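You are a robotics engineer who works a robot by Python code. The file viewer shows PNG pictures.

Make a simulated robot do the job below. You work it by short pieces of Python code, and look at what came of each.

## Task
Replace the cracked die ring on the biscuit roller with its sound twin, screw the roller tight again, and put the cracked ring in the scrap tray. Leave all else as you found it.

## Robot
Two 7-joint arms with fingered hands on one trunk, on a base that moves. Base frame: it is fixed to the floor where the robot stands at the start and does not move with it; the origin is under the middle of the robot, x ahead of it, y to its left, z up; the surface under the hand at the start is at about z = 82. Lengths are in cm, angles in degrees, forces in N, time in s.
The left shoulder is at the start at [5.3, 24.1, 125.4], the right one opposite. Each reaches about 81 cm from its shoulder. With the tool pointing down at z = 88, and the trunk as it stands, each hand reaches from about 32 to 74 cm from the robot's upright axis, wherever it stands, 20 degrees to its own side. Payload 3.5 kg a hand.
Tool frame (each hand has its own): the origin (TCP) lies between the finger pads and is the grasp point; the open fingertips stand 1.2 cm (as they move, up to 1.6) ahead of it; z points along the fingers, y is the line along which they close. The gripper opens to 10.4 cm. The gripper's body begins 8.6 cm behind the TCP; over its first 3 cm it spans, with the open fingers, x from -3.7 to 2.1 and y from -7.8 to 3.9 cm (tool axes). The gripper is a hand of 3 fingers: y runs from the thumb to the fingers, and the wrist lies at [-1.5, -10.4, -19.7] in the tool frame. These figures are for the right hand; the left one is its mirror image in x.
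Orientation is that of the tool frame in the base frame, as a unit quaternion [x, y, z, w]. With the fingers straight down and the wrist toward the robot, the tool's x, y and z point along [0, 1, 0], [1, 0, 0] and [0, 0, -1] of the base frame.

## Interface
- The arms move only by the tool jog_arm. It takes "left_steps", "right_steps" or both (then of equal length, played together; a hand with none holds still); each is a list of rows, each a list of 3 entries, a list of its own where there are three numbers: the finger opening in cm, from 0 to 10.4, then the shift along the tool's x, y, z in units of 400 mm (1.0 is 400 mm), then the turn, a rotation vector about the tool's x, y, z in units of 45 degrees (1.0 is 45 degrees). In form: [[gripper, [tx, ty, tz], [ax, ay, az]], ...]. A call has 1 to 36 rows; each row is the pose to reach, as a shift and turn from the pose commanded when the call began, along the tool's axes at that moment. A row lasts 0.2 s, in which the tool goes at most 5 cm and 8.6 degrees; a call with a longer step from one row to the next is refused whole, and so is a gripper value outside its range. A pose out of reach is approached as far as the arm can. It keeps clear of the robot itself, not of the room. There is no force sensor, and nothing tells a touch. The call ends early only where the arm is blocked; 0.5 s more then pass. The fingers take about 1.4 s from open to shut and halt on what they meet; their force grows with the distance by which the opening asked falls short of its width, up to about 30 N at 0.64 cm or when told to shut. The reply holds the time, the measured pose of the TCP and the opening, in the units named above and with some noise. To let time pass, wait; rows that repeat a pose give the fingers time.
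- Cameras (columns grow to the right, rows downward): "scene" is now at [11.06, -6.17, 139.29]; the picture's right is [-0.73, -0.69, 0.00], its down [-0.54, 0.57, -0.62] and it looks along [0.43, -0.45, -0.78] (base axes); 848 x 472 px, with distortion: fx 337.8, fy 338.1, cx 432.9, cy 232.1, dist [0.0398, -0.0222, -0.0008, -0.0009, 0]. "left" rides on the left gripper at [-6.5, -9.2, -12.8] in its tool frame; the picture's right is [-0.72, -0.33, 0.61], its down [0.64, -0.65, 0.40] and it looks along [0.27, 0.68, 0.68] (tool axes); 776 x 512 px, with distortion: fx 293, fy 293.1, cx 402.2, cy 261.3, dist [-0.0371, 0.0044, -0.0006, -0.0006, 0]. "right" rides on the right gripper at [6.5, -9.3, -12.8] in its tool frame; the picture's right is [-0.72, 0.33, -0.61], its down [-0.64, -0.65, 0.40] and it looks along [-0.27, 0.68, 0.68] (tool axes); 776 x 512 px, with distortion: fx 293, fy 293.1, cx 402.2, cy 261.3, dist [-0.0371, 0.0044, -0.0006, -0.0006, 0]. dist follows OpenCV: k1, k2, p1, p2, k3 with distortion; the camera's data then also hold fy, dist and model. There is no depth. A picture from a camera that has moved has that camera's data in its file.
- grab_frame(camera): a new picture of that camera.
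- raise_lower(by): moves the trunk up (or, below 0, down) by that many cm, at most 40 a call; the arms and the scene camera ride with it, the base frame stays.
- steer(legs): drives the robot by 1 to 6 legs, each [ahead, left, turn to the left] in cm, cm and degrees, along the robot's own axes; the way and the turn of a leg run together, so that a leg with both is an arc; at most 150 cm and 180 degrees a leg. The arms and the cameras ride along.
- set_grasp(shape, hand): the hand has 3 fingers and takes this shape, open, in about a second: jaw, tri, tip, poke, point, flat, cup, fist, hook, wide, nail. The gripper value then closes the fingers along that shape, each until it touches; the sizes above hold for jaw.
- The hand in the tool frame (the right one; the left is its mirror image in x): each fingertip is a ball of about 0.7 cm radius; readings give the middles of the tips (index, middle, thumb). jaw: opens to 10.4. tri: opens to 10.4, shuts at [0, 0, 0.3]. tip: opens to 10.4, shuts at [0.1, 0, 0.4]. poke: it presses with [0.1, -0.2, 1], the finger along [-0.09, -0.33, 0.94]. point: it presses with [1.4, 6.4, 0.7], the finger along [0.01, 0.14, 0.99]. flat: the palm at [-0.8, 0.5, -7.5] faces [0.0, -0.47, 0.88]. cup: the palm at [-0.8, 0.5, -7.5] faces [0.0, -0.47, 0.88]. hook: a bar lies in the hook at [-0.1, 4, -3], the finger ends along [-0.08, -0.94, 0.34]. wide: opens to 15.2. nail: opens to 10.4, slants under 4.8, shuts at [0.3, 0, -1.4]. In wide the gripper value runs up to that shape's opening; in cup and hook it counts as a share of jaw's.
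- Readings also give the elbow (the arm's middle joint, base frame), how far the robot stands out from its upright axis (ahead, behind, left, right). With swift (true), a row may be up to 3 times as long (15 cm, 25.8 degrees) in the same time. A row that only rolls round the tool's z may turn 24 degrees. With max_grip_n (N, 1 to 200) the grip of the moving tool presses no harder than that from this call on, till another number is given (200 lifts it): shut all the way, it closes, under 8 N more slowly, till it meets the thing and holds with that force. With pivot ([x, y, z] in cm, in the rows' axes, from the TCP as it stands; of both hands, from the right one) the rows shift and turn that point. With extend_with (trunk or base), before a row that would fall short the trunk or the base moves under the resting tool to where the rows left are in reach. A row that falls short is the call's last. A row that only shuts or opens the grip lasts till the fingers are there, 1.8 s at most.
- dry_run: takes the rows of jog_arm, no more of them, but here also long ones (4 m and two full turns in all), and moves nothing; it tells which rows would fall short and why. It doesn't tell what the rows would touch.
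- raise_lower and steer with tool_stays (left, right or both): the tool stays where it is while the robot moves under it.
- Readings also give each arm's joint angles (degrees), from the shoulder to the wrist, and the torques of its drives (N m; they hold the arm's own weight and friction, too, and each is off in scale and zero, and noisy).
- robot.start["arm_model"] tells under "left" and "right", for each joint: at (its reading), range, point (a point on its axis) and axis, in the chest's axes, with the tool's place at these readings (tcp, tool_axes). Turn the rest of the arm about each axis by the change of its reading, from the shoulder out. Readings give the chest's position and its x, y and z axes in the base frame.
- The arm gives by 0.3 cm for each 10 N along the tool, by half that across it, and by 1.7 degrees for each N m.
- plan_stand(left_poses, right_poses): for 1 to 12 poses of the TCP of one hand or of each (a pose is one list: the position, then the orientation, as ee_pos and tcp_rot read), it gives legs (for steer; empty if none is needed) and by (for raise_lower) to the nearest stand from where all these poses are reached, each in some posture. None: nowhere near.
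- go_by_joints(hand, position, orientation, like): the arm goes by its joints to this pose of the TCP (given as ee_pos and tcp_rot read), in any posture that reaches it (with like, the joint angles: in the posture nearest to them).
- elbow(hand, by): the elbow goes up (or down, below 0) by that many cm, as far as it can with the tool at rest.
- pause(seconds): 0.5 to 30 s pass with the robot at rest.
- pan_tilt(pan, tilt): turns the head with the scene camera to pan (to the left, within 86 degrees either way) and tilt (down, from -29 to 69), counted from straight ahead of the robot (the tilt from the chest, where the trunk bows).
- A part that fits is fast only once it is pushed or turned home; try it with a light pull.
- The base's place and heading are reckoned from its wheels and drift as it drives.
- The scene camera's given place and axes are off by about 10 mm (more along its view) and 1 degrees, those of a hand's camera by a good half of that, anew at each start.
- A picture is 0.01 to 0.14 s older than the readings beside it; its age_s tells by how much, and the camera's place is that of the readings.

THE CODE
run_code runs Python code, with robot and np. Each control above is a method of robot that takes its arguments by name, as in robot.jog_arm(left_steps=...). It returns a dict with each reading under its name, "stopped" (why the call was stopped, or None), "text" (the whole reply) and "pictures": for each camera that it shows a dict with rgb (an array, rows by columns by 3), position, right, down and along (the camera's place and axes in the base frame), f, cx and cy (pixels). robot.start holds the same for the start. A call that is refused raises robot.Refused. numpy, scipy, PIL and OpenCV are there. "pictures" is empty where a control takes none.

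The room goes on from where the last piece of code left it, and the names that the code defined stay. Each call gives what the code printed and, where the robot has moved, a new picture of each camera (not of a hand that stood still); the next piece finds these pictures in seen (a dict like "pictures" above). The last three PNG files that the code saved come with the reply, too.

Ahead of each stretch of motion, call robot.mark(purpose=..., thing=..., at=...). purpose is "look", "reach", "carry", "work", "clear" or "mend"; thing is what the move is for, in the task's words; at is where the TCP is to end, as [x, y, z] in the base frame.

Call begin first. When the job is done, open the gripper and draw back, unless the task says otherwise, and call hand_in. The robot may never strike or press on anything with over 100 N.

Request:
begin()

```text
The code runs in /workdir/runs/start0.
clock: 0.0
left_ee_pos: [53.7, -1.76, 115.4]
left_tcp_rot: [0.707, 0.707, 0.0, 0.0]
left_finger_gap: 10.34
left_shape: jaw
left_fingertips: [[-0.65, 5.81, 0.27], [1.07, 5.91, 0.37], [-0.02, -5.89, 0.18]]
left_joint angles: [74.1, -6.7, -42.1, 86.9, 18.0, -114.3, 47.5]
left_joint torques: [13.12, -2.26, 3.52, 2.49, -0.44, 0.56, -0.04]
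left_elbow: [33.89, 18.53, 116.48]
right_ee_pos: [31.97, -46.78, 110.92]
right_tcp_rot: [0.707, 0.707, 0.0, -0.001]
right_finger_gap: 10.37
right_shape: jaw
right_fingertips: [[0.61, 5.87, 0.33], [-1.04, 5.89, 0.37], [-0.02, -5.93, 0.16]]
right_joint angles: [-18.8, 57.6, 60.4, 130.2, 75.6, -96.3, 11.0]
right_joint torques: [3.12, 8.88, 4.86, 1.31, -0.12, 0.87, 0.23]
right_elbow: [0.91, -50.93, 112.02]
trunk travel left (down, up): [-35.0, 40.4]
robot x, y, heading: [-0.32, -0.09, 0.0]
stands out: [61.3, 24.0, 29.9, 57.4]
chest position: [3.28, -0.04, 125.6]
chest axes: [[0.9959, 0.0, -0.0909], [0.0, 1.0, 0.0], [0.0909, 0.0, 0.9959]]
head pan, tilt: [-46.6, 51.5]
at 0 s; pictures: scene, right, left
```

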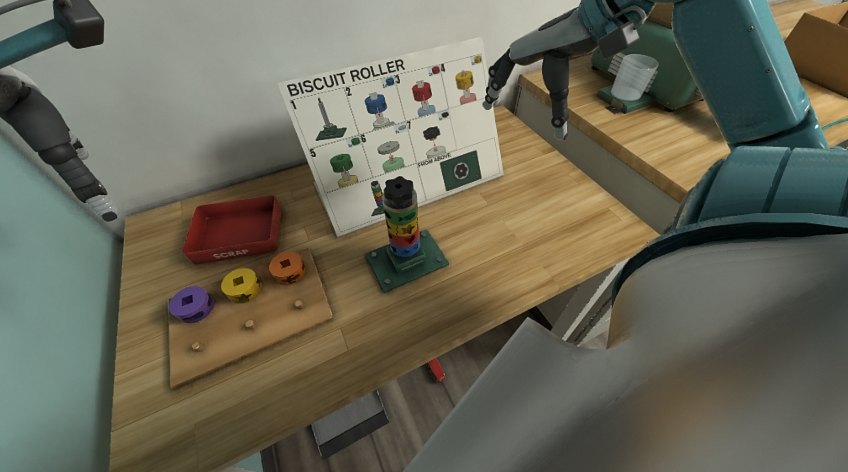

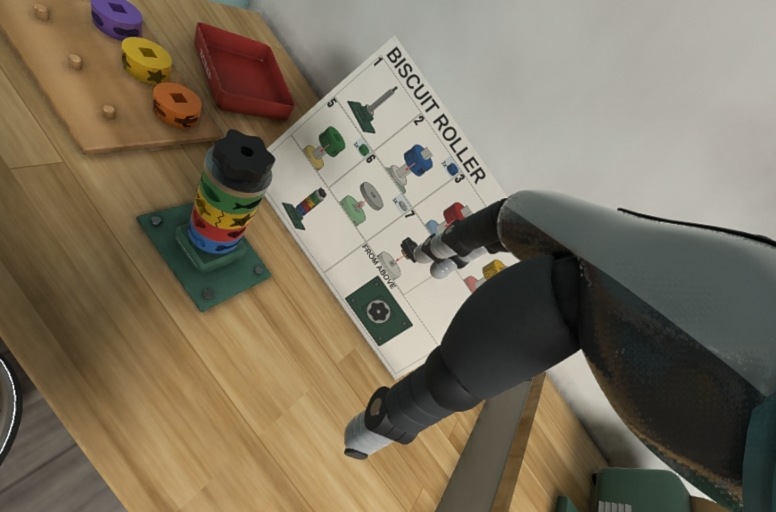

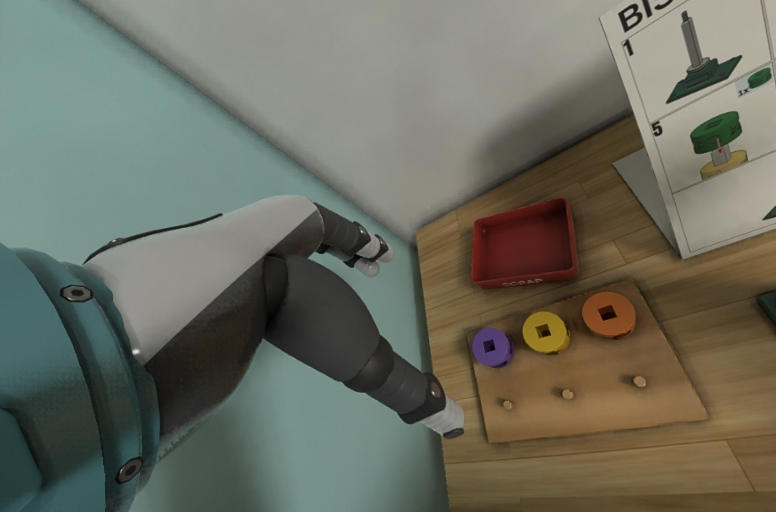

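```python
import cv2, numpy as np
from PIL import Image
print(robot.start.keys())
P=robot.start['pictures']
for k,v in P.items():
    print(k,{a:(b if a!='rgb' else b.shape) for a,b in v.items()})
def crop(img,x0,y0,x1,y1,s,name):
    c=img[y0:y1,x0:x1]
    c=cv2.resize(c,None,fx=s,fy=s,interpolation=cv2.INTER_CUBIC)
    Image.fromarray(c).save(name)
crop(P['scene']['rgb'],270,30,520,300,4,'a.png')
crop(P['right']['rgb'],60,0,300,320,4,'b.png')
crop(P['right']['rgb'],260,30,520,380,3,'c.png')
print(robot.start['arm_model'])
```

```text
dict_keys(['stopped', 'text', 'clock', 'left_ee_pos', 'left_tcp_rot', 'left_finger_gap', 'left_shape', 'left_fingertips', 'left_joint angles', 'left_joint torques', 'left_elbow', 'right_ee_pos', 'right_tcp_rot', 'right_finger_gap', 'right_shape', 'right_fingertips', 'right_joint angles', 'right_joint torques', 'right_elbow', 'trunk travel left (down, up)', 'robot x, y, heading', 'stands out', 'chest position', 'chest axes', 'head pan, tilt', 'pictures', 'arm_model'])
scene {'position': array([ 11.06,  -6.17, 139.29]), 'right': array([-0.7264, -0.6873,  0.    ]), 'down': array([-0.5377,  0.5683, -0.6229]), 'along': array([ 0.4281, -0.4524, -0.7823]), 'f': 337.8, 'cx': 432.9, 'cy': 232.1, 'fy': 338.1, 'dist': array([ 0.0398, -0.0222, -0.0008, -0.0009,  0.    ]), 'model': 'radial', 'age_s': 0.035, 'rgb': (472, 848, 3)}
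right {'position': array([ 22.98, -40.34, 123.61]), 'right': array([ 0.3275, -0.7189,  0.6131]), 'down': array([-0.6525, -0.6414, -0.4036]), 'along': array([ 0.6834, -0.2679, -0.679 ]), 'f': 293.0, 'cx': 402.2, 'cy': 261.3, 'fy': 293.1, 'dist': array([-0.0371,  0.0044, -0.0006, -0.0006,  0.    ]), 'model': 'radial', 'age_s': 0.032, 'rgb': (512, 776, 3)}
left {'position': array([ 44.44,  -8.41, 128.09]), 'right': array([-0.3253, -0.7202, -0.6127]), 'down': array([-0.6537,  0.6395, -0.4046]), 'along': array([ 0.6832,  0.2689, -0.6789]), 'f': 293.0, 'cx': 402.2, 'cy': 261.3, 'fy': 293.1, 'dist': array([-0.0371,  0.0044, -0.0006, -0.0006,  0.    ]), 'model': 'radial', 'age_s': 0.02, 'rgb': (512, 776, 3)}
{'left': {'at': [74.1, -6.66, -42.1, 86.89, 17.95, -114.34, 47.45], 'range': [[-66.0, 170.0], [-23.0, 147.0], [-147.0, 147.0], [2.0, 144.0], [-164.0, 164.0], [-115.0, 115.0], [-172.0, 172.0]], 'point': [[2.0, 17.35, 0.0], [2.0, 24.05, 0.0], [10.64, 23.0, -2.46], [31.18, 18.64, -6.1], [35.5, 12.43, -0.59], [38.91, -0.27, 13.03], [42.61, -0.27, 8.95]], 'axis': [[0.0, -1.0, 0.0], [0.274, 0.0, 0.9617], [-0.9552, 0.1159, 0.2722], [-0.2664, -0.737, -0.6212], [-0.1801, 0.6712, -0.719], [-0.5453, -0.6765, -0.4949], [-0.6717, -0.0006, 0.7408]], 'slides': [False, False, False, False, False, False, False], 'tcp': [51.1, -1.77, -5.67], 'tool_axes': [[-0.0007, 1.0, 0.0002], [0.9959, 0.0007, 0.0906], [0.0906, 0.0002, -0.9959]]}, 'right': {'at': [-18.78, 57.63, 60.45, 130.17, 75.62, -96.32, 10.96], 'range': [[-66.0, 170.0], [-23.0, 147.0], [-147.0, 147.0], [2.0, 144.0], [-164.0, 164.0], [-115.0, 115.0], [-172.0, 172.0]], 'point': [[2.0, -17.35, 0.0], [2.0, -24.05, 0.0], [0.44, -31.69, -4.59], [-1.18, -50.86, -13.75], [5.53, -51.9, -7.3], [17.81, -48.32, 6.66], [21.5, -48.32, 2.59]], 'axis':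 [[0.0, -1.0, 0.0], [-0.9467, 0.0, 0.322], [-0.1724, -0.8446, -0.5069], [-0.6895, -0.2641, 0.6745], [0.6488, 0.1888, 0.7372], [0.1407, -0.9818, 0.1277], [0.6719, 0.0, -0.7406]], 'slides': [False, False, False, False, False, False, False], 'tcp': [30.0, -46.81, -12.04], 'tool_axes': [[0.0001, 1.0, 0.0], [0.9959, -0.0001, 0.0909], [0.0909, 0.0, -0.9959]]}}
at 0 s; pictures: a.png, b.png, c.png
```

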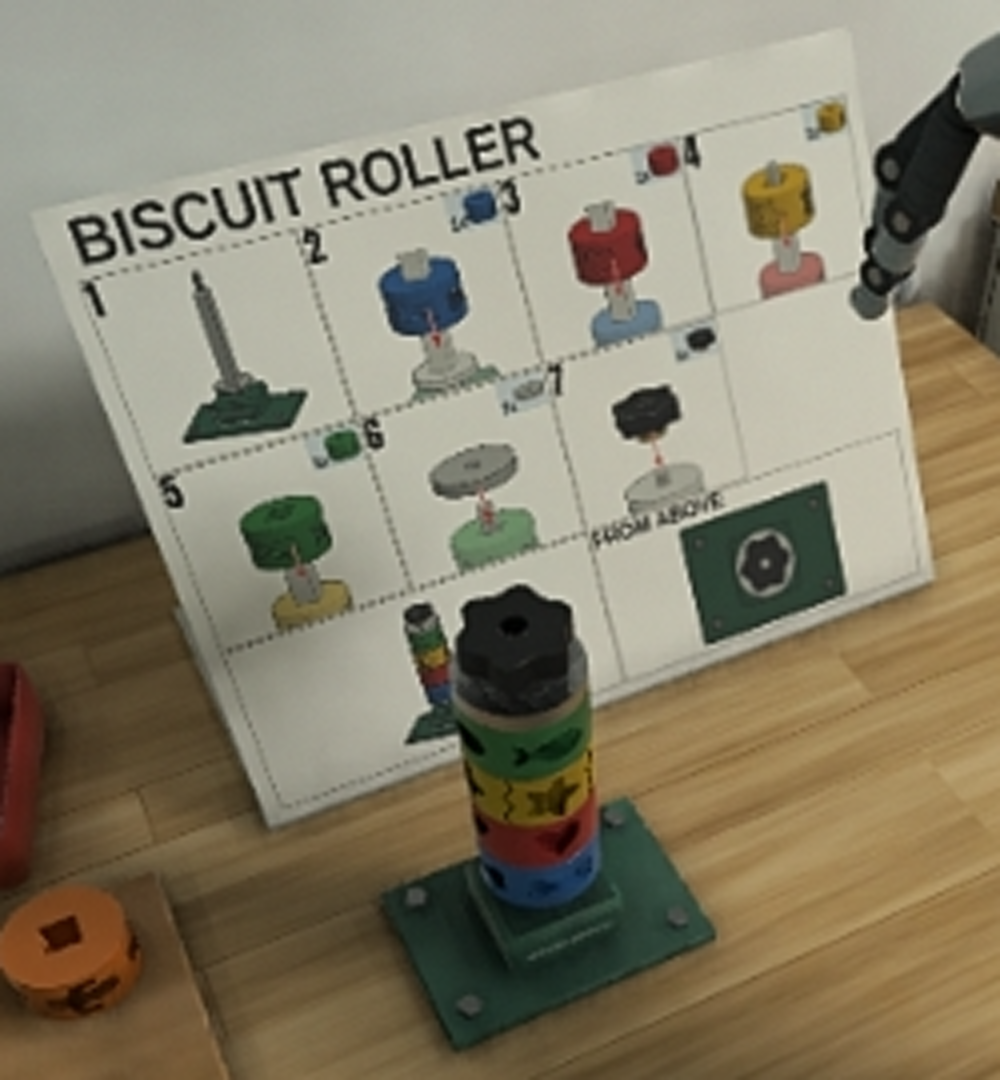

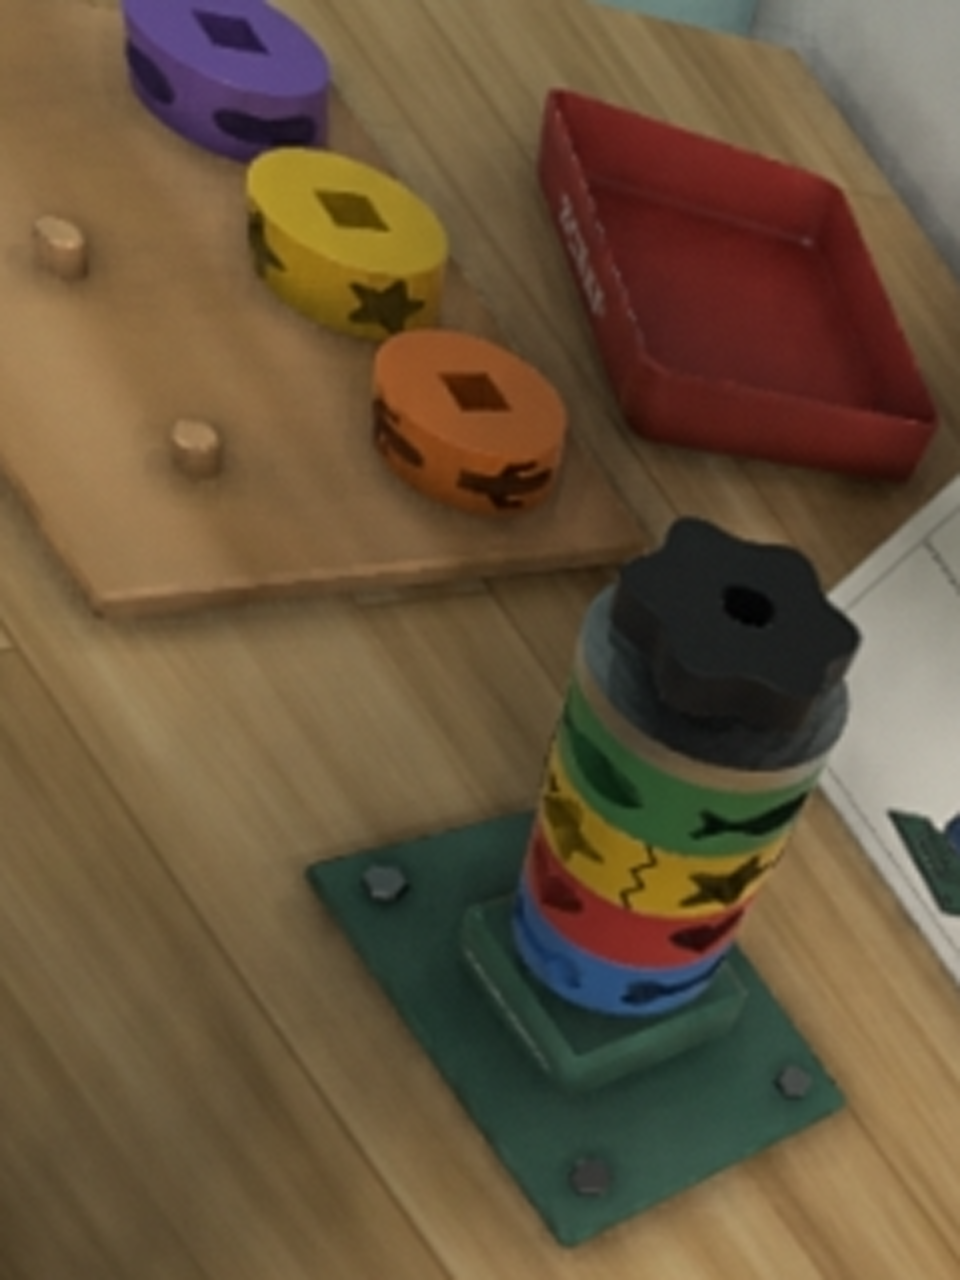

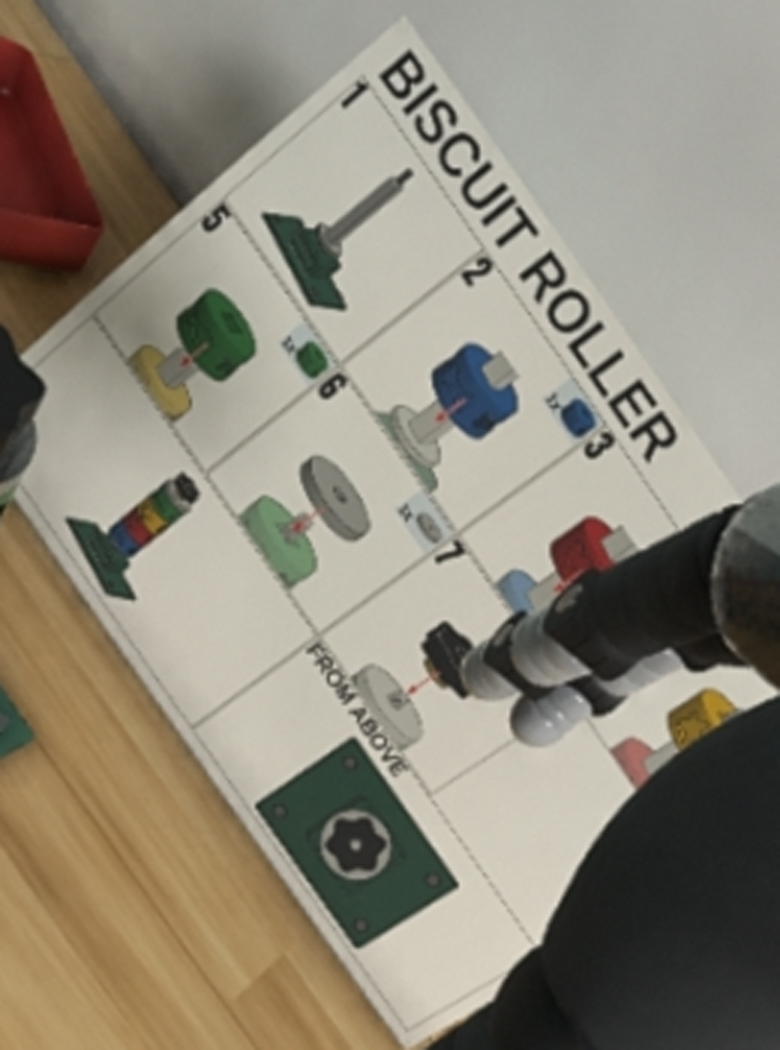

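```python
from scipy.spatial.transform import Rotation as Rot
from scipy.optimize import least_squares
np.set_printoptions(precision=3,suppress=True)
def K(c): return np.array([[c['f'],0,c['cx']],[0,c['fy'],c['cy']],[0,0,1]])
def Rc(c): return np.array([c['right'],c['down'],c['along']])
def ray(c,uv):
    n=cv2.undistortPointsIter(np.array([[uv]],float),K(c),np.array(c['dist'],float),None,None,(3,50,1e-9))[0,0]
    d=Rc(c).T@np.array([n[0],n[1],1]); return d/np.linalg.norm(d)
def proj(c,X):
    X=np.atleast_2d(np.array(X,float)); Y=(X-c['position'])@Rc(c).T
    return cv2.projectPoints(Y,np.zeros(3),np.zeros(3),K(c),np.array(c['dist'],float))[0][:,0]
def onz(c,uv,z):
    d=ray(c,uv); p=np.array(c['position']); return p+d*(z-p[2])/d[2]
def tri(*obs):
    A=np.zeros((3,3));b=np.zeros(3)
    for c,uv in obs:
        d=ray(c,uv);M=np.eye(3)-np.outer(d,d);A+=M;b+=M@c['position']
    X=np.linalg.solve(A,b)
    return X,[ (proj(c,X)[0]-uv).round(1) for c,uv in obs]
def grab(cam,n=5):
    ims=[]
    for i in range(n):
        r=robot.grab_frame(camera=cam); c=r['pictures'][cam]; ims.append(c['rgb'].astype(float))
    c=dict(c); c['rgb']=np.clip(np.mean(ims,0),0,255).astype(np.uint8); return c
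def zoom(c,x0,y0,x1,y1,s,name,pts=None,gamma=1,step=10):
    img=c['rgb'] if isinstance(c,dict) else c
    im=cv2.resize(img[y0:y1,x0:x1],None,fx=s,fy=s,interpolation=cv2.INTER_CUBIC)
    if gamma!=1: im=(255*(im/255.)**gamma).astype(np.uint8)
    im=np.ascontiguousarray(im)
    for x in range(-(-x0//step)*step,x1,step):
        X=int((x-x0+.5)*s); cv2.line(im,(X,0),(X,8),(255,255,255),1)
        if x%(2*step)==0: cv2.putText(im,str(x),(X-12,20),0,0.4,(0,255,255),1)
    for y in range(-(-y0//step)*step,y1,step):
        Y=int((y-y0+.5)*s); cv2.line(im,(0,Y),(8,Y),(255,255,255),1)
        if y%(2*step)==0: cv2.putText(im,str(y),(10,Y+4),0,0.4,(0,255,255),1)
    if pts is not None:
        for p in pts:
            cv2.circle(im,(int((p[0]-x0+.5)*s),int((p[1]-y0+.5)*s)),1,(255,0,255),-1)
    Image.fromarray(im).save(name)
S0=grab('scene');R0=grab('right');L0=grab('left')
zoom(S0,350,165,470,300,8,'a.png',gamma=.7)
zoom(S0,155,185,345,395,5,'b.png',gamma=.8)
zoom(L0,450,185,720,450,4,'c.png',gamma=.8)
print(S0['position'],R0['position'],L0['position'])
```

```text
[ 11.06  -6.17 139.29] [ 22.98 -40.34 123.61] [ 44.44  -8.41 128.09]
at 0 s; pictures: a.png, b.png, c.png
```

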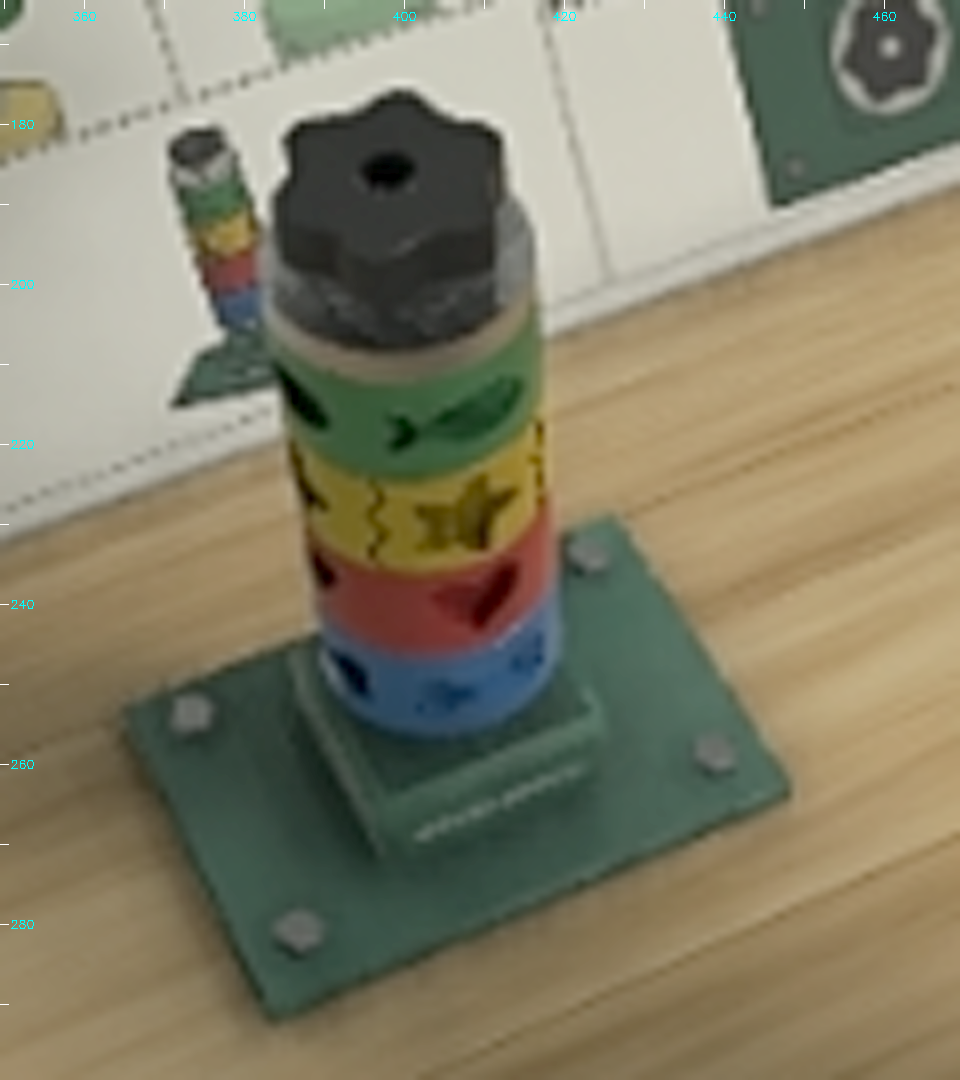

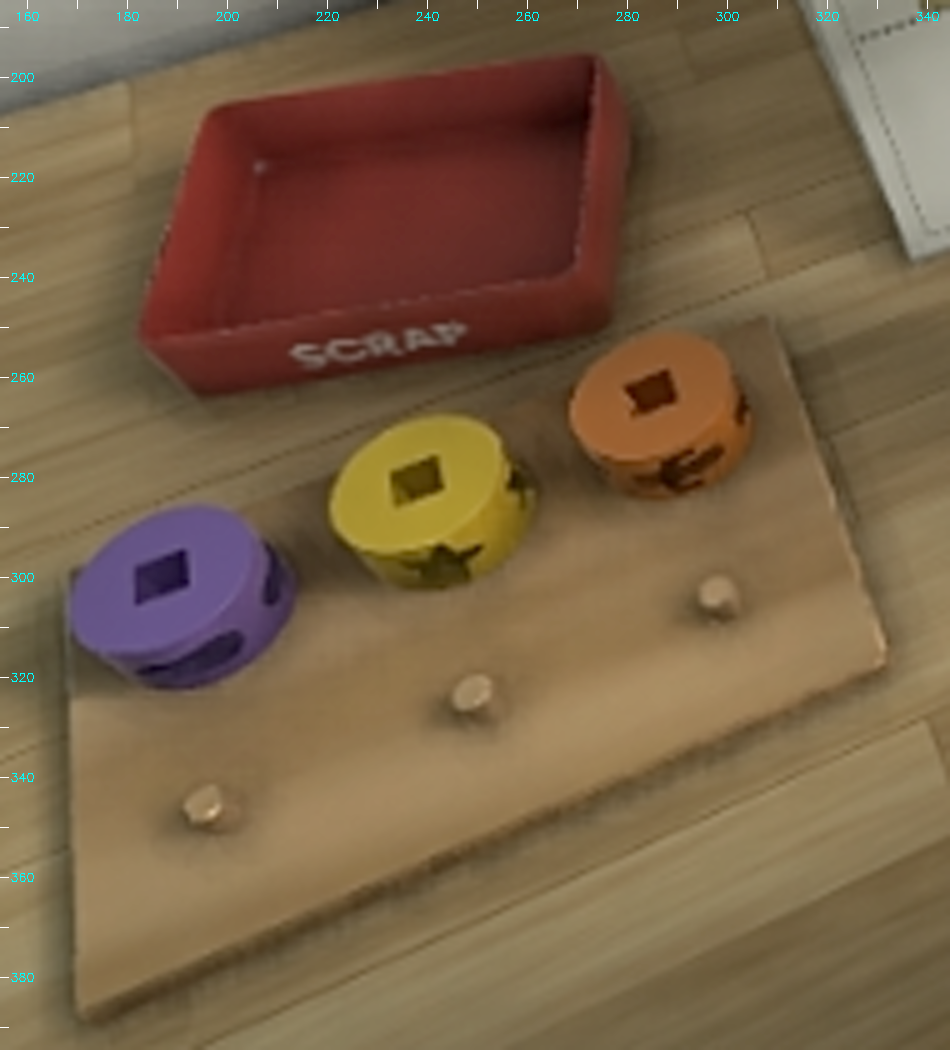

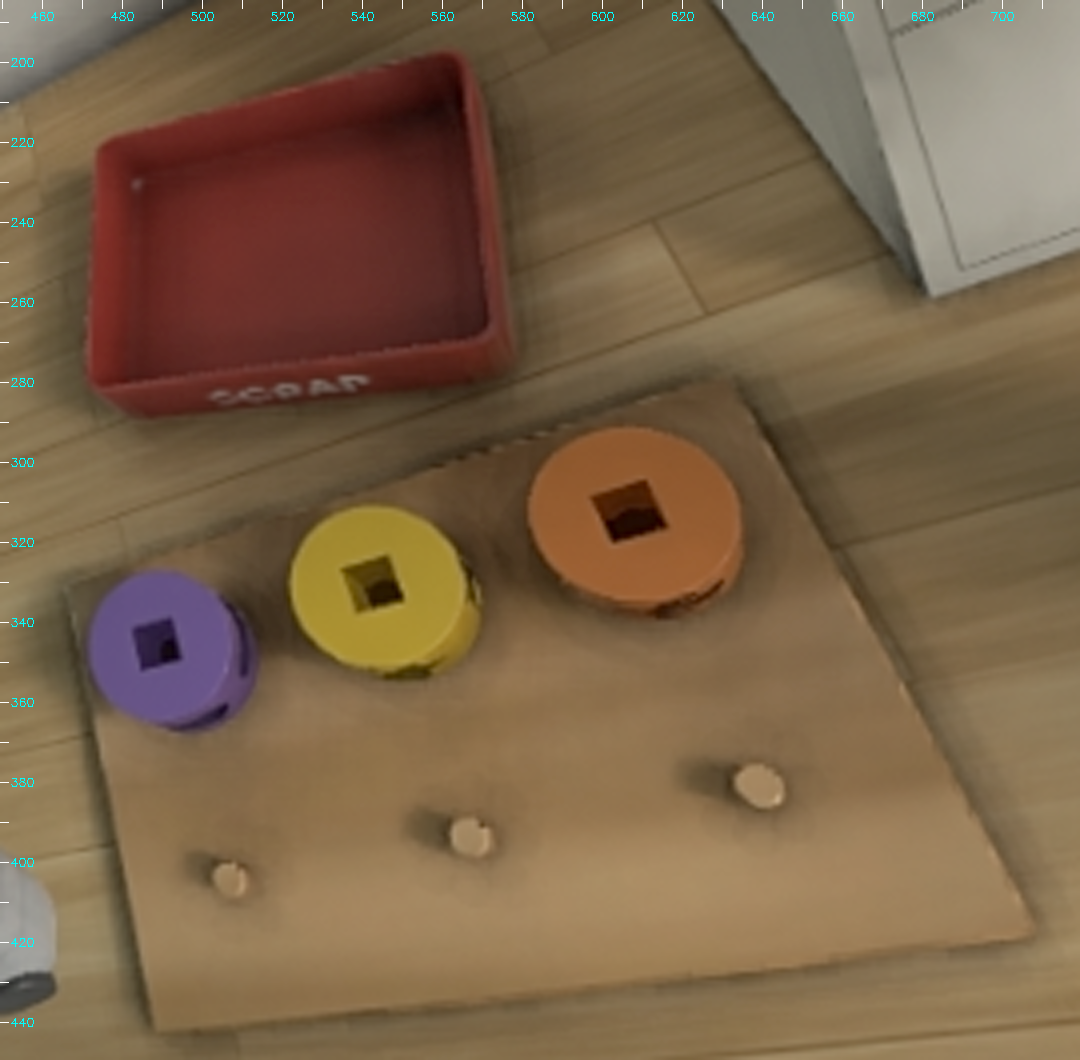

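```python
zoom(R0,130,115,290,320,6,'a.png',gamma=.7)
zoom(R0,0,0,230,170,5,'b.png',gamma=.8)
zoom(R0,190,120,290,220,10,'c.png',gamma=.5)
```

```text
at 0 s; pictures: a.png, b.png, c.png
```

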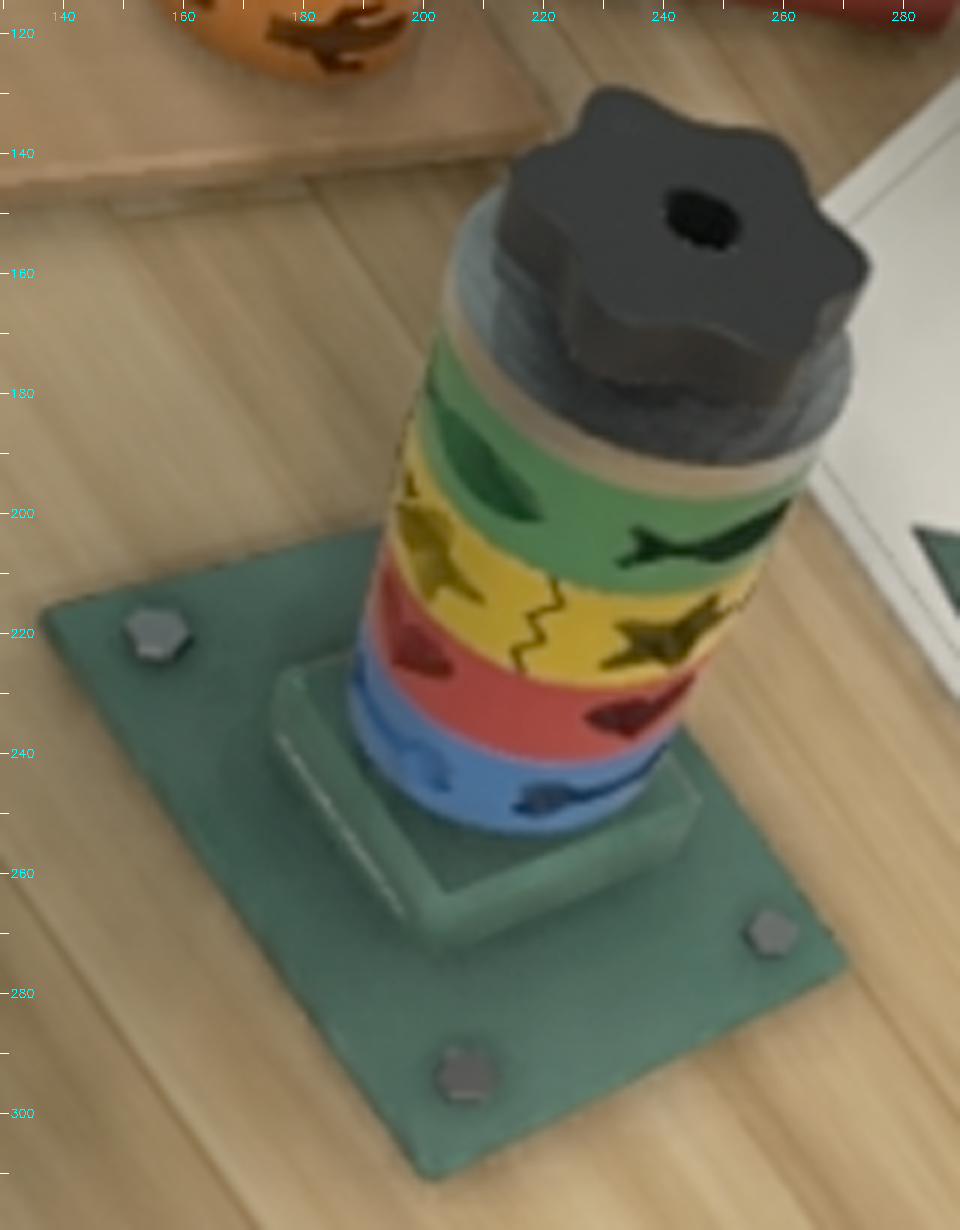

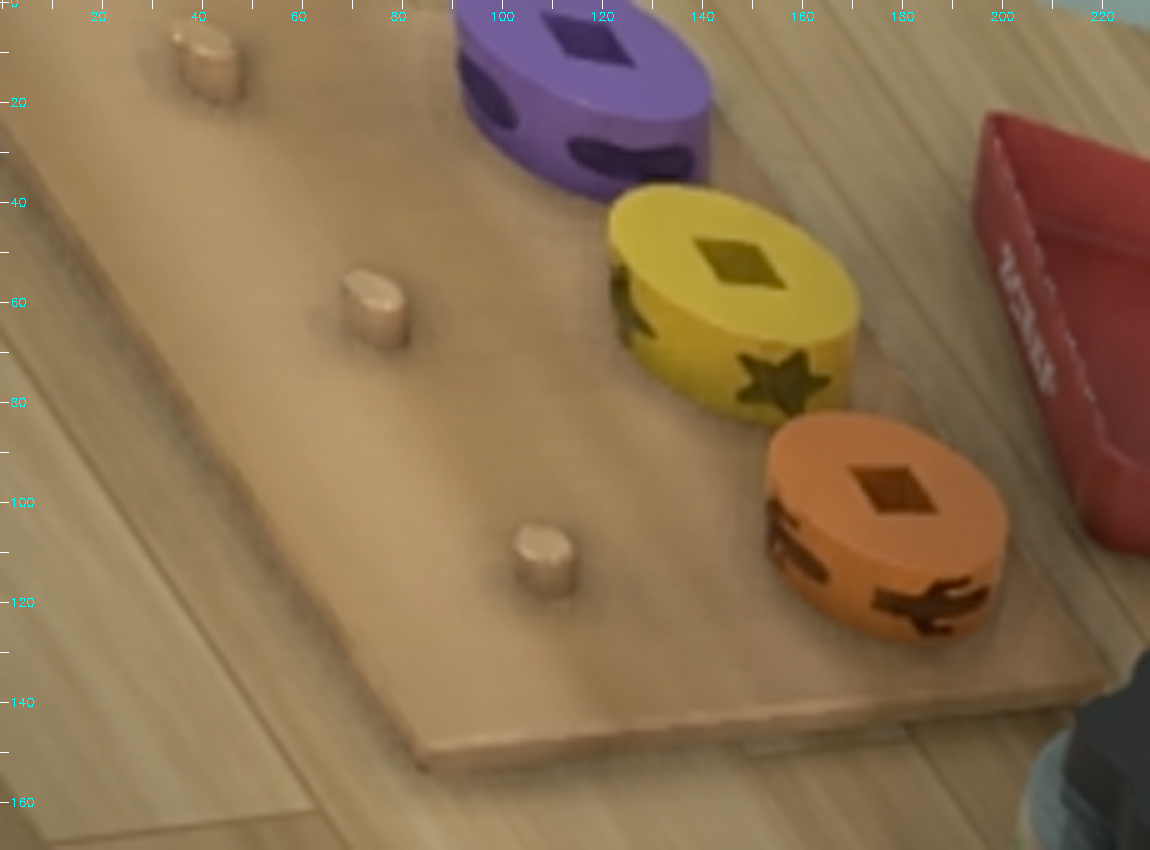

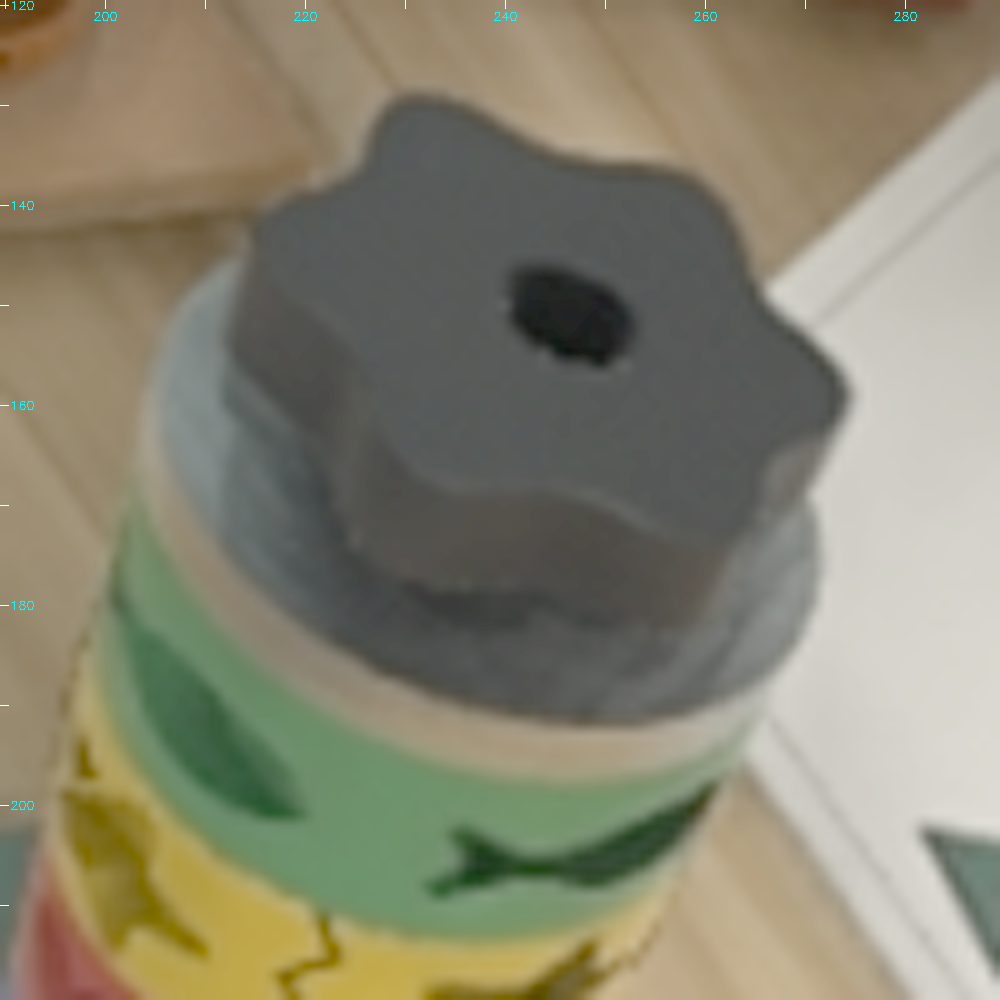

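```python
def z2(x0,y0,s): return lambda X,Y: np.array([x0+X/s-.5,y0+Y/s-.5])
sa=z2(350,165,8); sb=z2(155,185,5); lc=z2(450,185,4); ra=z2(130,115,6); rb=z2(0,0,5)
obs0={
'knob':[(S0,sa(387,170)),(R0,ra(703,218))],
'b1':[(S0,sa(298,931)),(R0,ra(157,634))],
'b2':[(S0,sa(714,752)),(R0,ra(467,1072))],
'b3':[(S0,sa(589,553)),(R0,ra(772,931))],
'pc1':[(S0,sa(273,1020)),(R0,ra(42,615))],
'pc2':[(S0,sa(791,793)),(R0,ra(430,1180))],
'pc3':[(S0,sa(613,514)),(R0,ra(848,963))],
'pur':[(S0,sb(162,577)),(R0,rb(588,39)),(L0,lc(157,644))],
'yel':[(S0,sb(417,479)),(R0,rb(739,263)),(L0,lc(372,584))],
'ora':[(S0,sb(651,391)),(R0,rb(893,489)),(L0,lc(629,511))],
'p1':[(S0,sb(203,803)),(R0,rb(202,40)),(L0,lc(230,880))],
'p2':[(S0,sb(471,692)),(R0,rb(373,290)),(L0,lc(471,837))],
'p3':[(S0,sb(716,594)),(R0,rb(543,545)),(L0,lc(760,787))],
'bc':[(S0,sb(884,655)),(R0,rb(420,748)),(L0,lc(1035,930))],
'bc2':[(S0,sb(771,316)),(R0,rb(1110,675)),(L0,lc(728,378))],
'bc3':[(S0,sb(80,1012)),(L0,lc(153,1032))],
't1':[(S0,sb(143,335)),(L0,lc(90,385))],
't2':[(S0,sb(210,108)),(L0,lc(100,148))],
't3':[(S0,sb(598,56)),(L0,lc(460,55))],
't4':[(S0,sb(578,272)),(L0,lc(492,335))],
}
X0={}
for k,o in obs0.items():
    X,res=tri(*o);X0[k]=X;print(k,X,res)
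```

```text
knob [ 42.319 -31.001 101.64 ] [array([-0.3, -0.4]), array([-0.6,  0.6])]
b1 [ 40.713 -24.337  82.067] [array([-0.5, -0.4]), array([-0.7,  0.8])]
b2 [ 36.964 -35.041  82.168] [array([-0.8, -0.6]), array([-1. ,  1.5])]
b3 [ 43.714 -37.454  82.209] [array([-0.5, -0.5]), array([-0.7,  0.9])]
pc1 [ 39.8   -22.532  81.314] [array([-0.8, -0.8]), array([-1.3,  1.4])]
pc2 [ 35.1   -35.961  81.177] [array([-0.8, -0.6]), array([-0.9,  1.4])]
pc3 [ 44.551 -39.222  81.597] [array([-0.5, -0.5]), array([-0.7,  0.9])]
pur [61.674  2.632 85.085] [array([ 1.3, -1.9]), array([1.8, 1.6]), array([-1.9,  3.2])]
yel [58.968 -5.132 85.125] [array([ 0.4, -1.3]), array([1.9, 1. ]), array([-1. ,  3.1])]
ora [ 56.284 -12.868  85.103] [array([-0.3, -1. ]), array([1.8, 0.8]), array([-0.1,  3.1])]
p1 [53.99   5.418 83.21 ] [array([ 1.9, -2. ]), array([3.3, 2.1]), array([-2.5,  4. ])]
p2 [51.272 -2.387 83.283] [array([ 0.8, -2. ]), array([3. , 1.8]), array([-1.8,  4.5])]
p3 [ 48.553 -10.079  83.15 ] [array([-0.2, -1.8]), array([2.5, 1.7]), array([-0.8,  4.5])]
bc [ 42.899 -12.892  81.697] [array([-0.3, -1.2]), array([3.8, 1.2]), array([0.2, 5.3])]
bc2 [ 58.904 -18.605  81.861] [array([-1.2, -1.4]), array([0.7, 1.3]), array([0.6, 2.5])]
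bc3 [52.026 11.638 80.177] [array([ 3. , -1.1]), array([-2.5,  0.7])]
t1 [73.587 -0.982 83.985] [array([ 1.3, -0.4]), array([-1.1,  0.5])]
t2 [83.62  -8.007 84.196] [array([ 1. , -0.4]), array([-0.9,  0.6])]
t3 [ 74.701 -21.209  84.027] [array([ 0.4, -0.5]), array([-0.6,  0.8])]
t4 [ 64.58  -14.2    83.637] [array([ 0.5, -0.4]), array([-0.8,  0.6])]
at 0 s; pictures: none, as the robot has not moved
```

```python
for n,c,uv in [('front',S0,(230,466)),('front',S0,(520,314)),('front',S0,(655,236)),('farright',S0,(503,106)),('farleft',S0,(125,217)),('left',S0,(111,460)),('farleftL',L0,(416,232)),('leftL',L0,(447,500))]:
    print(n,onz(c,uv,81.2))
print('board TL',tri((S0,(278,83)),(R0,(394,36)),(L0,(600,17))))
print('board BL',tri((S0,(337,236)),(L0,(682,258))))
print('board BR',tri((S0,(503,175)),(R0,(396,378))))
AM=robot.start['arm_model']
def fk(q,side='right'):
    m=AM[side];T=np.eye(4);pts=[]
    for i in range(7):
        a=np.array(m['axis'][i]);a=a/np.linalg.norm(a);p=np.array(m['point'][i])
        pts.append(T[:3,:3]@p+T[:3,3])
        R=Rot.from_rotvec(a*np.radians(q[i]-m['at'][i])).as_matrix()
        Ti=np.eye(4);Ti[:3,:3]=R;Ti[:3,3]=p-R@p;T=T@Ti
    return T[:3,:3]@np.array(m['tcp'])+T[:3,3],T[:3,:3]@np.array(m['tool_axes']).T,pts
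def chest(r): return np.array(r['chest position']),np.array(r['chest axes']).T
cp,cR=chest(robot.start)
p,R,pts=fk(robot.start['right_joint angles']);print(cp+cR@p,cR@R,[cp+cR@x for x in pts])
def Rdown(yaw):
    return Rot.from_euler('z',yaw,degrees=True).as_matrix()@np.array([[0,1,0],[1,0,0],[0,0,-1.]])
print(robot.start['text'])
```

```text
front [34.681 10.18  81.2  ]
front [ 18.011 -36.802  81.2  ]
front [  7.339 -71.842  81.2  ]
farright [ 61.333 -90.91   81.2  ]
farleft [95.678  4.378 81.2  ]
left [47.547 21.527 81.2  ]
farleftL [95.962  3.606 81.2  ]
leftL [48.03  20.657 81.2  ]
board TL (array([ 71.83 , -29.833, 107.861]), [array([-0.9,  0.6]), array([-0.3,  0.7]), array([ 1.4, -2.9])])
board BL (array([ 58.316, -25.227,  79.871]), [array([ 0.4, -0.4]), array([-0.8,  0.8])])
board BR (array([ 43.29 , -65.818,  80.869]), [array([-1.3, -1.1]), array([-1.1,  2.4])])
[ 32.059 -46.826 110.846] [[ 0.     1.    -0.001]
 [ 1.    -0.     0.001]
 [ 0.001 -0.001 -1.   ]] [array([  5.272, -17.39 , 125.418]), array([  5.272, -24.09 , 125.418]), array([  3.298, -31.727, 120.986]), array([  0.846, -50.892, 112.001]), array([  8.121, -51.93 , 117.807]), array([ 21.63 , -48.346, 130.582]), array([ 24.932, -48.344, 126.191])]
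clock: 0.0
left_ee_pos: [53.7, -1.76, 115.4]
left_tcp_rot: [0.707, 0.707, 0.0, 0.0]
left_finger_gap: 10.34
left_shape: jaw
left_fingertips: [[-0.65, 5.81, 0.27], [1.07, 5.91, 0.37], [-0.02, -5.89, 0.18]]
left_joint angles: [74.1, -6.7, -42.1, 86.9, 18.0, -114.3, 47.5]
left_joint torques: [13.12, -2.26, 3.52, 2.49, -0.44, 0.56, -0.04]
left_elbow: [33.89, 18.53, 116.48]
right_ee_pos: [31.97, -46.78, 110.92]
right_tcp_rot: [0.707, 0.707, 0.0, -0.001]
right_finger_gap: 10.37
right_shape: jaw
right_fingertips: [[0.61, 5.87, 0.33], [-1.04, 5.89, 0.37], [-0.02, -5.93, 0.16]]
right_joint angles: [-18.8, 57.6, 60.4, 130.2, 75.6, -96.3, 11.0]
right_joint torques: [3.12, 8.88, 4.86, 1.31, -0.12, 0.87, 0.23]
right_elbow: [0.91, -50.93, 112.02]
trunk travel left (down, up): [-35.0, 40.4]
robot x, y, heading: [-0.32, -0.09, 0.0]
stands out: [61.3, 24.0, 29.9, 57.4]
chest position: [3.28, -0.04, 125.6]
chest axes: [[0.9959, 0.0, -0.0909], [0.0, 1.0, 0.0], [0.0909, 0.0, 0.9959]]
head pan, tilt: [-46.6, 51.5]
at 0 s; pictures: none, as the robot has not moved
```

```python
def ik(side,p,R,q0,w=0.0):
    lim=np.array(AM[side]['range'])
    lo,hi=lim[:,0]+4,lim[:,1]-4
    q0=np.clip(q0,lo+.01,hi-.01)
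    def f(q):
        pp,RR,_=fk(q,side)
        return np.r_[pp-p,10*Rot.from_matrix(RR@R.T).as_rotvec(),1e-3*(q-q0)]
    s=least_squares(f,q0,bounds=(lo,hi),max_nfev=40)
    return s.x,np.linalg.norm(s.fun[:6])
def inchest(P,Rw,base,dz):
    Rb=Rot.from_euler('z',base[2],degrees=True).as_matrix()
    c=np.array([base[0],base[1],0])+Rb@np.array([3.6,0.05,125.6+dz])
    C=Rb@cR
    return C.T@(np.array(P)-c),C.T@Rw
U=np.array([np.cos(np.radians(-19.3)),np.sin(np.radians(-19.3)),0]);V=np.array([-U[1],U[0],0])
seeds={'right':[np.array(robot.start['right_joint angles']),np.array([30,50,30,90,40,-70,0.])],'left':[np.array(robot.start['left_joint angles']),np.array([40,20,-50,80,0,-70,30.])]}
def feas(side,P,yaws,base,dz):
    out=[]
    q=None
    for y in yaws:
        p,R=inchest(P,Rdown(y),base,dz)
        best=None
        for s in ([q] if q is not None else [])+seeds[side]:
            qq,e=ik(side,p,R,s)
            if best is None or e<best[1]: best=(qq,e)
            if e<.05:break
        if best[1]<.05:q=best[0];out.append(y)
    return out
import time;t=time.time()
for (du,dv,h,dz) in [(0,0,0,0),(3,-10,-19.3,0),(3,-10,-19.3,8)]:
    b=du*U+dv*V;base=(b[0],b[1],h)
    print(du,dv,h,dz)
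    print(' R knob',feas('right',[42.3,-31,101],range(-120,181,20),base,dz))
    print(' L yel',feas('left',[42.3,-31,95],range(-120,41,20),base,dz),feas('left',[42.3,-31,106],range(-120,41,20),base,dz))
    print(' L spare',feas('left',[59,-5,84],range(-120,41,20),base,dz),'tray',feas('left',[72,-10,85],range(-120,41,20),base,dz),time.time()-t)
print(onz(S0,(350,440),0),onz(S0,(380,395),0),onz(S0,(435,370),0),onz(S0,(430,358),0))
```

```text
0 0 0 0
 R knob [-100, -80, -60, -40, -20, 0, 20, 40, 60, 80, 100, 120, 140, 160, 180]
 L yel [] []
 L spare [-60, -40, -20, 0, 20] tray [] 6.533939599990845
3 -10 -19.3 0
 R knob [-120, -100, -80, -60, -40, -20, 0, 20, 40, 60, 80, 100, 120, 140, 160, 180]
 L yel [-120, -100, -80, -60, -40, -20, 0, 20, 40] [-120, -100, -80, -60, -40, -20, 0, 20, 40]
 L spare [-120, -100, -80, -60, -40, -20, 0, 20, 40] tray [-40, -20, 0, 20] 10.54971981048584
3 -10 -19.3 8
 R knob [-120, -100, -80, -60, -40, -20, 0, 20, 40, 60, 80, 100, 120, 140, 160, 180]
 L yel [-120, -100, -80, -60, -40, -20, 0, 20, 40] [-120, -100, -80, -60, -40, -20, 0, 20, 40]
 L spare [-100, -80, -60, -40, -20, 0, 20, 40] tray [] 15.90186858177185
[44.315  0.945  0.   ] [ 47.644 -15.723   0.   ] [ 38.683 -36.596   0.   ] [ 43.34  -38.594   0.   ]
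at 0 s; pictures: none, as the robot has not moved
```

```python
def quat(R): return Rot.from_matrix(R).as_quat().round(5).tolist()
def pose(P,yaw): return list(map(float,P))+quat(Rdown(yaw))
Lp=[pose([42.3,-31,95],-45),pose([42.3,-31,108],-45),pose([59,-5,84],-45),pose([48.5,-10,84],-45),pose([72,-11,85],-25)]
Rp=[pose([42.3,-31,101],y) for y in (-60,0,60,100)]
try:
    r=robot.plan_stand(left_poses=Lp,right_poses=Rp);print(r['text'])
except Exception as e: print(e)
def track(side,P,yaws,base,dz,q0):
    q=np.array(q0)
    for y in yaws:
        p,R=inchest(P,Rdown(y),base,dz);q,e=ik(side,p,R,q)
        _,_,pts=fk(q,side)
        print(y,q.round(0),round(e,2),'elb',pts[3].round(0),'wr',pts[5].round(0))
b=3*U-10*V;base=(b[0],b[1],-19.3)
track('right',[42.3,-31,101],range(0,141,20),base,0,robot.start['right_joint angles'])
track('right',[42.3,-31,101],range(0,-121,-20),base,0,robot.start['right_joint angles'])
track('left',[42.3,-31,95],range(-20,-121,-20),base,0,robot.start['left_joint angles'])
track('left',[59,-5,84],range(-20,-81,-20),base,0,robot.start['left_joint angles'])
```

```text
legs: [[7.5, -7.5, 0.0], [0.0, 0.0, -15.0]]
by: -10.0
0 [ 53.  21. -52. 117.  30. -96.  44.] 0.01 elb [ 26. -33. -16.] wr [ 35. -10.  -2.]
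20 [ 54.  25. -49. 114.  44. -86.  24.] 0.0 elb [ 26. -35. -15.] wr [ 37. -13.  -2.]
40 [ 55.  26. -47. 108.  59. -81.   0.] 0.0 elb [ 26. -36. -14.] wr [ 40. -15.  -1.]
60 [ 58.  25. -46.  99.  72. -83. -24.] 0.0 elb [ 27. -35. -14.] wr [ 43. -16.  -1.]
80 [ 61.  21. -46.  88.  82. -90. -47.] 0.0 elb [ 28. -33. -12.] wr [ 47. -15.  -1.]
100 [ 66.  15. -48.  76.  88. -99. -67.] 0.0 elb [ 30. -30. -10.] wr [ 50. -14.  -0.]
120 [  71.    9.  -51.   64.   90. -109.  -87.] 0.0 elb [ 31. -27.  -8.] wr [ 53. -11.  -0.]
140 [  81.    6.  -68.   52.  101. -111. -108.] 0.0 elb [ 32. -24.  -4.] wr [54. -8.  0.]
0 [ 53.  21. -52. 117.  30. -96.  44.] 0.01 elb [ 26. -33. -16.] wr [ 35. -10.  -2.]
-20 [  53.   15.  -54.  115.   19. -109.   60.] 0.0 elb [ 27. -30. -16.] wr [33. -7. -2.]
-40 [  75.   18.  -78.  110.   37. -111.   99.] 0.0 elb [ 31. -30.  -7.] wr [34. -3. -2.]
-60 [  89.   12.  -93.  102.   55. -111.  126.] 0.0 elb [ 32. -27.  -0.] wr [35.  0. -2.]
-80 [  96.    6. -100.   92.   70. -111.  144.] 0.0 elb [ 32. -24.   3.] wr [37.  3. -1.]
-100 [  99.    0. -105.   80.   84. -111.  158.] 0.0 elb [ 32. -21.   4.] wr [41.  5. -1.]
-120 [ 107.   -7. -119.   68.  106. -104.  168.] 0.0 elb [ 31. -18.   7.] wr [44.  5. -1.]
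-20 [  49.   -2.  -61.   96.    5. -100.   61.] 0.0 elb [ 26.  21. -19.] wr [34. -4. -8.]
-40 [ 50.   5. -60. 100.  17. -90.  45.] 0.0 elb [ 26.  24. -18.] wr [35. -0. -8.]
-60 [ 52.   9. -59.  99.  31. -79.  26.] 0.0 elb [ 27.  26. -17.] wr [37.  3. -7.]
-80 [ 54.  11. -58.  94.  47. -73.   2.] 0.0 elb [ 27.  27. -16.] wr [41.  5. -7.]
-100 [ 57.  10. -56.  85.  63. -74. -24.] 0.0 elb [ 28.  27. -15.] wr [44.  5. -7.]
-120 [ 61.   5. -54.  73.  74. -80. -49.] 0.0 elb [ 29.  24. -13.] wr [48.  5. -7.]
-20 [ 31.  34. -36.  93.  22. -64.  35.] 0.0 elb [ 18.  39. -21.] wr [ 42.  26. -18.]
-40 [ 34.  38. -39.  89.  41. -55.  10.] 0.0 elb [ 18.  41. -19.] wr [ 43.  30. -18.]
-60 [ 38.  38. -39.  81.  62. -55. -22.] 0.0 elb [ 19.  41. -18.] wr [ 46.  33. -18.]
-80 [ 43.  35. -38.  69.  76. -63. -53.] 0.0 elb [ 21.  40. -17.] wr [ 49.  35. -18.]
at 0 s; pictures: scene
```

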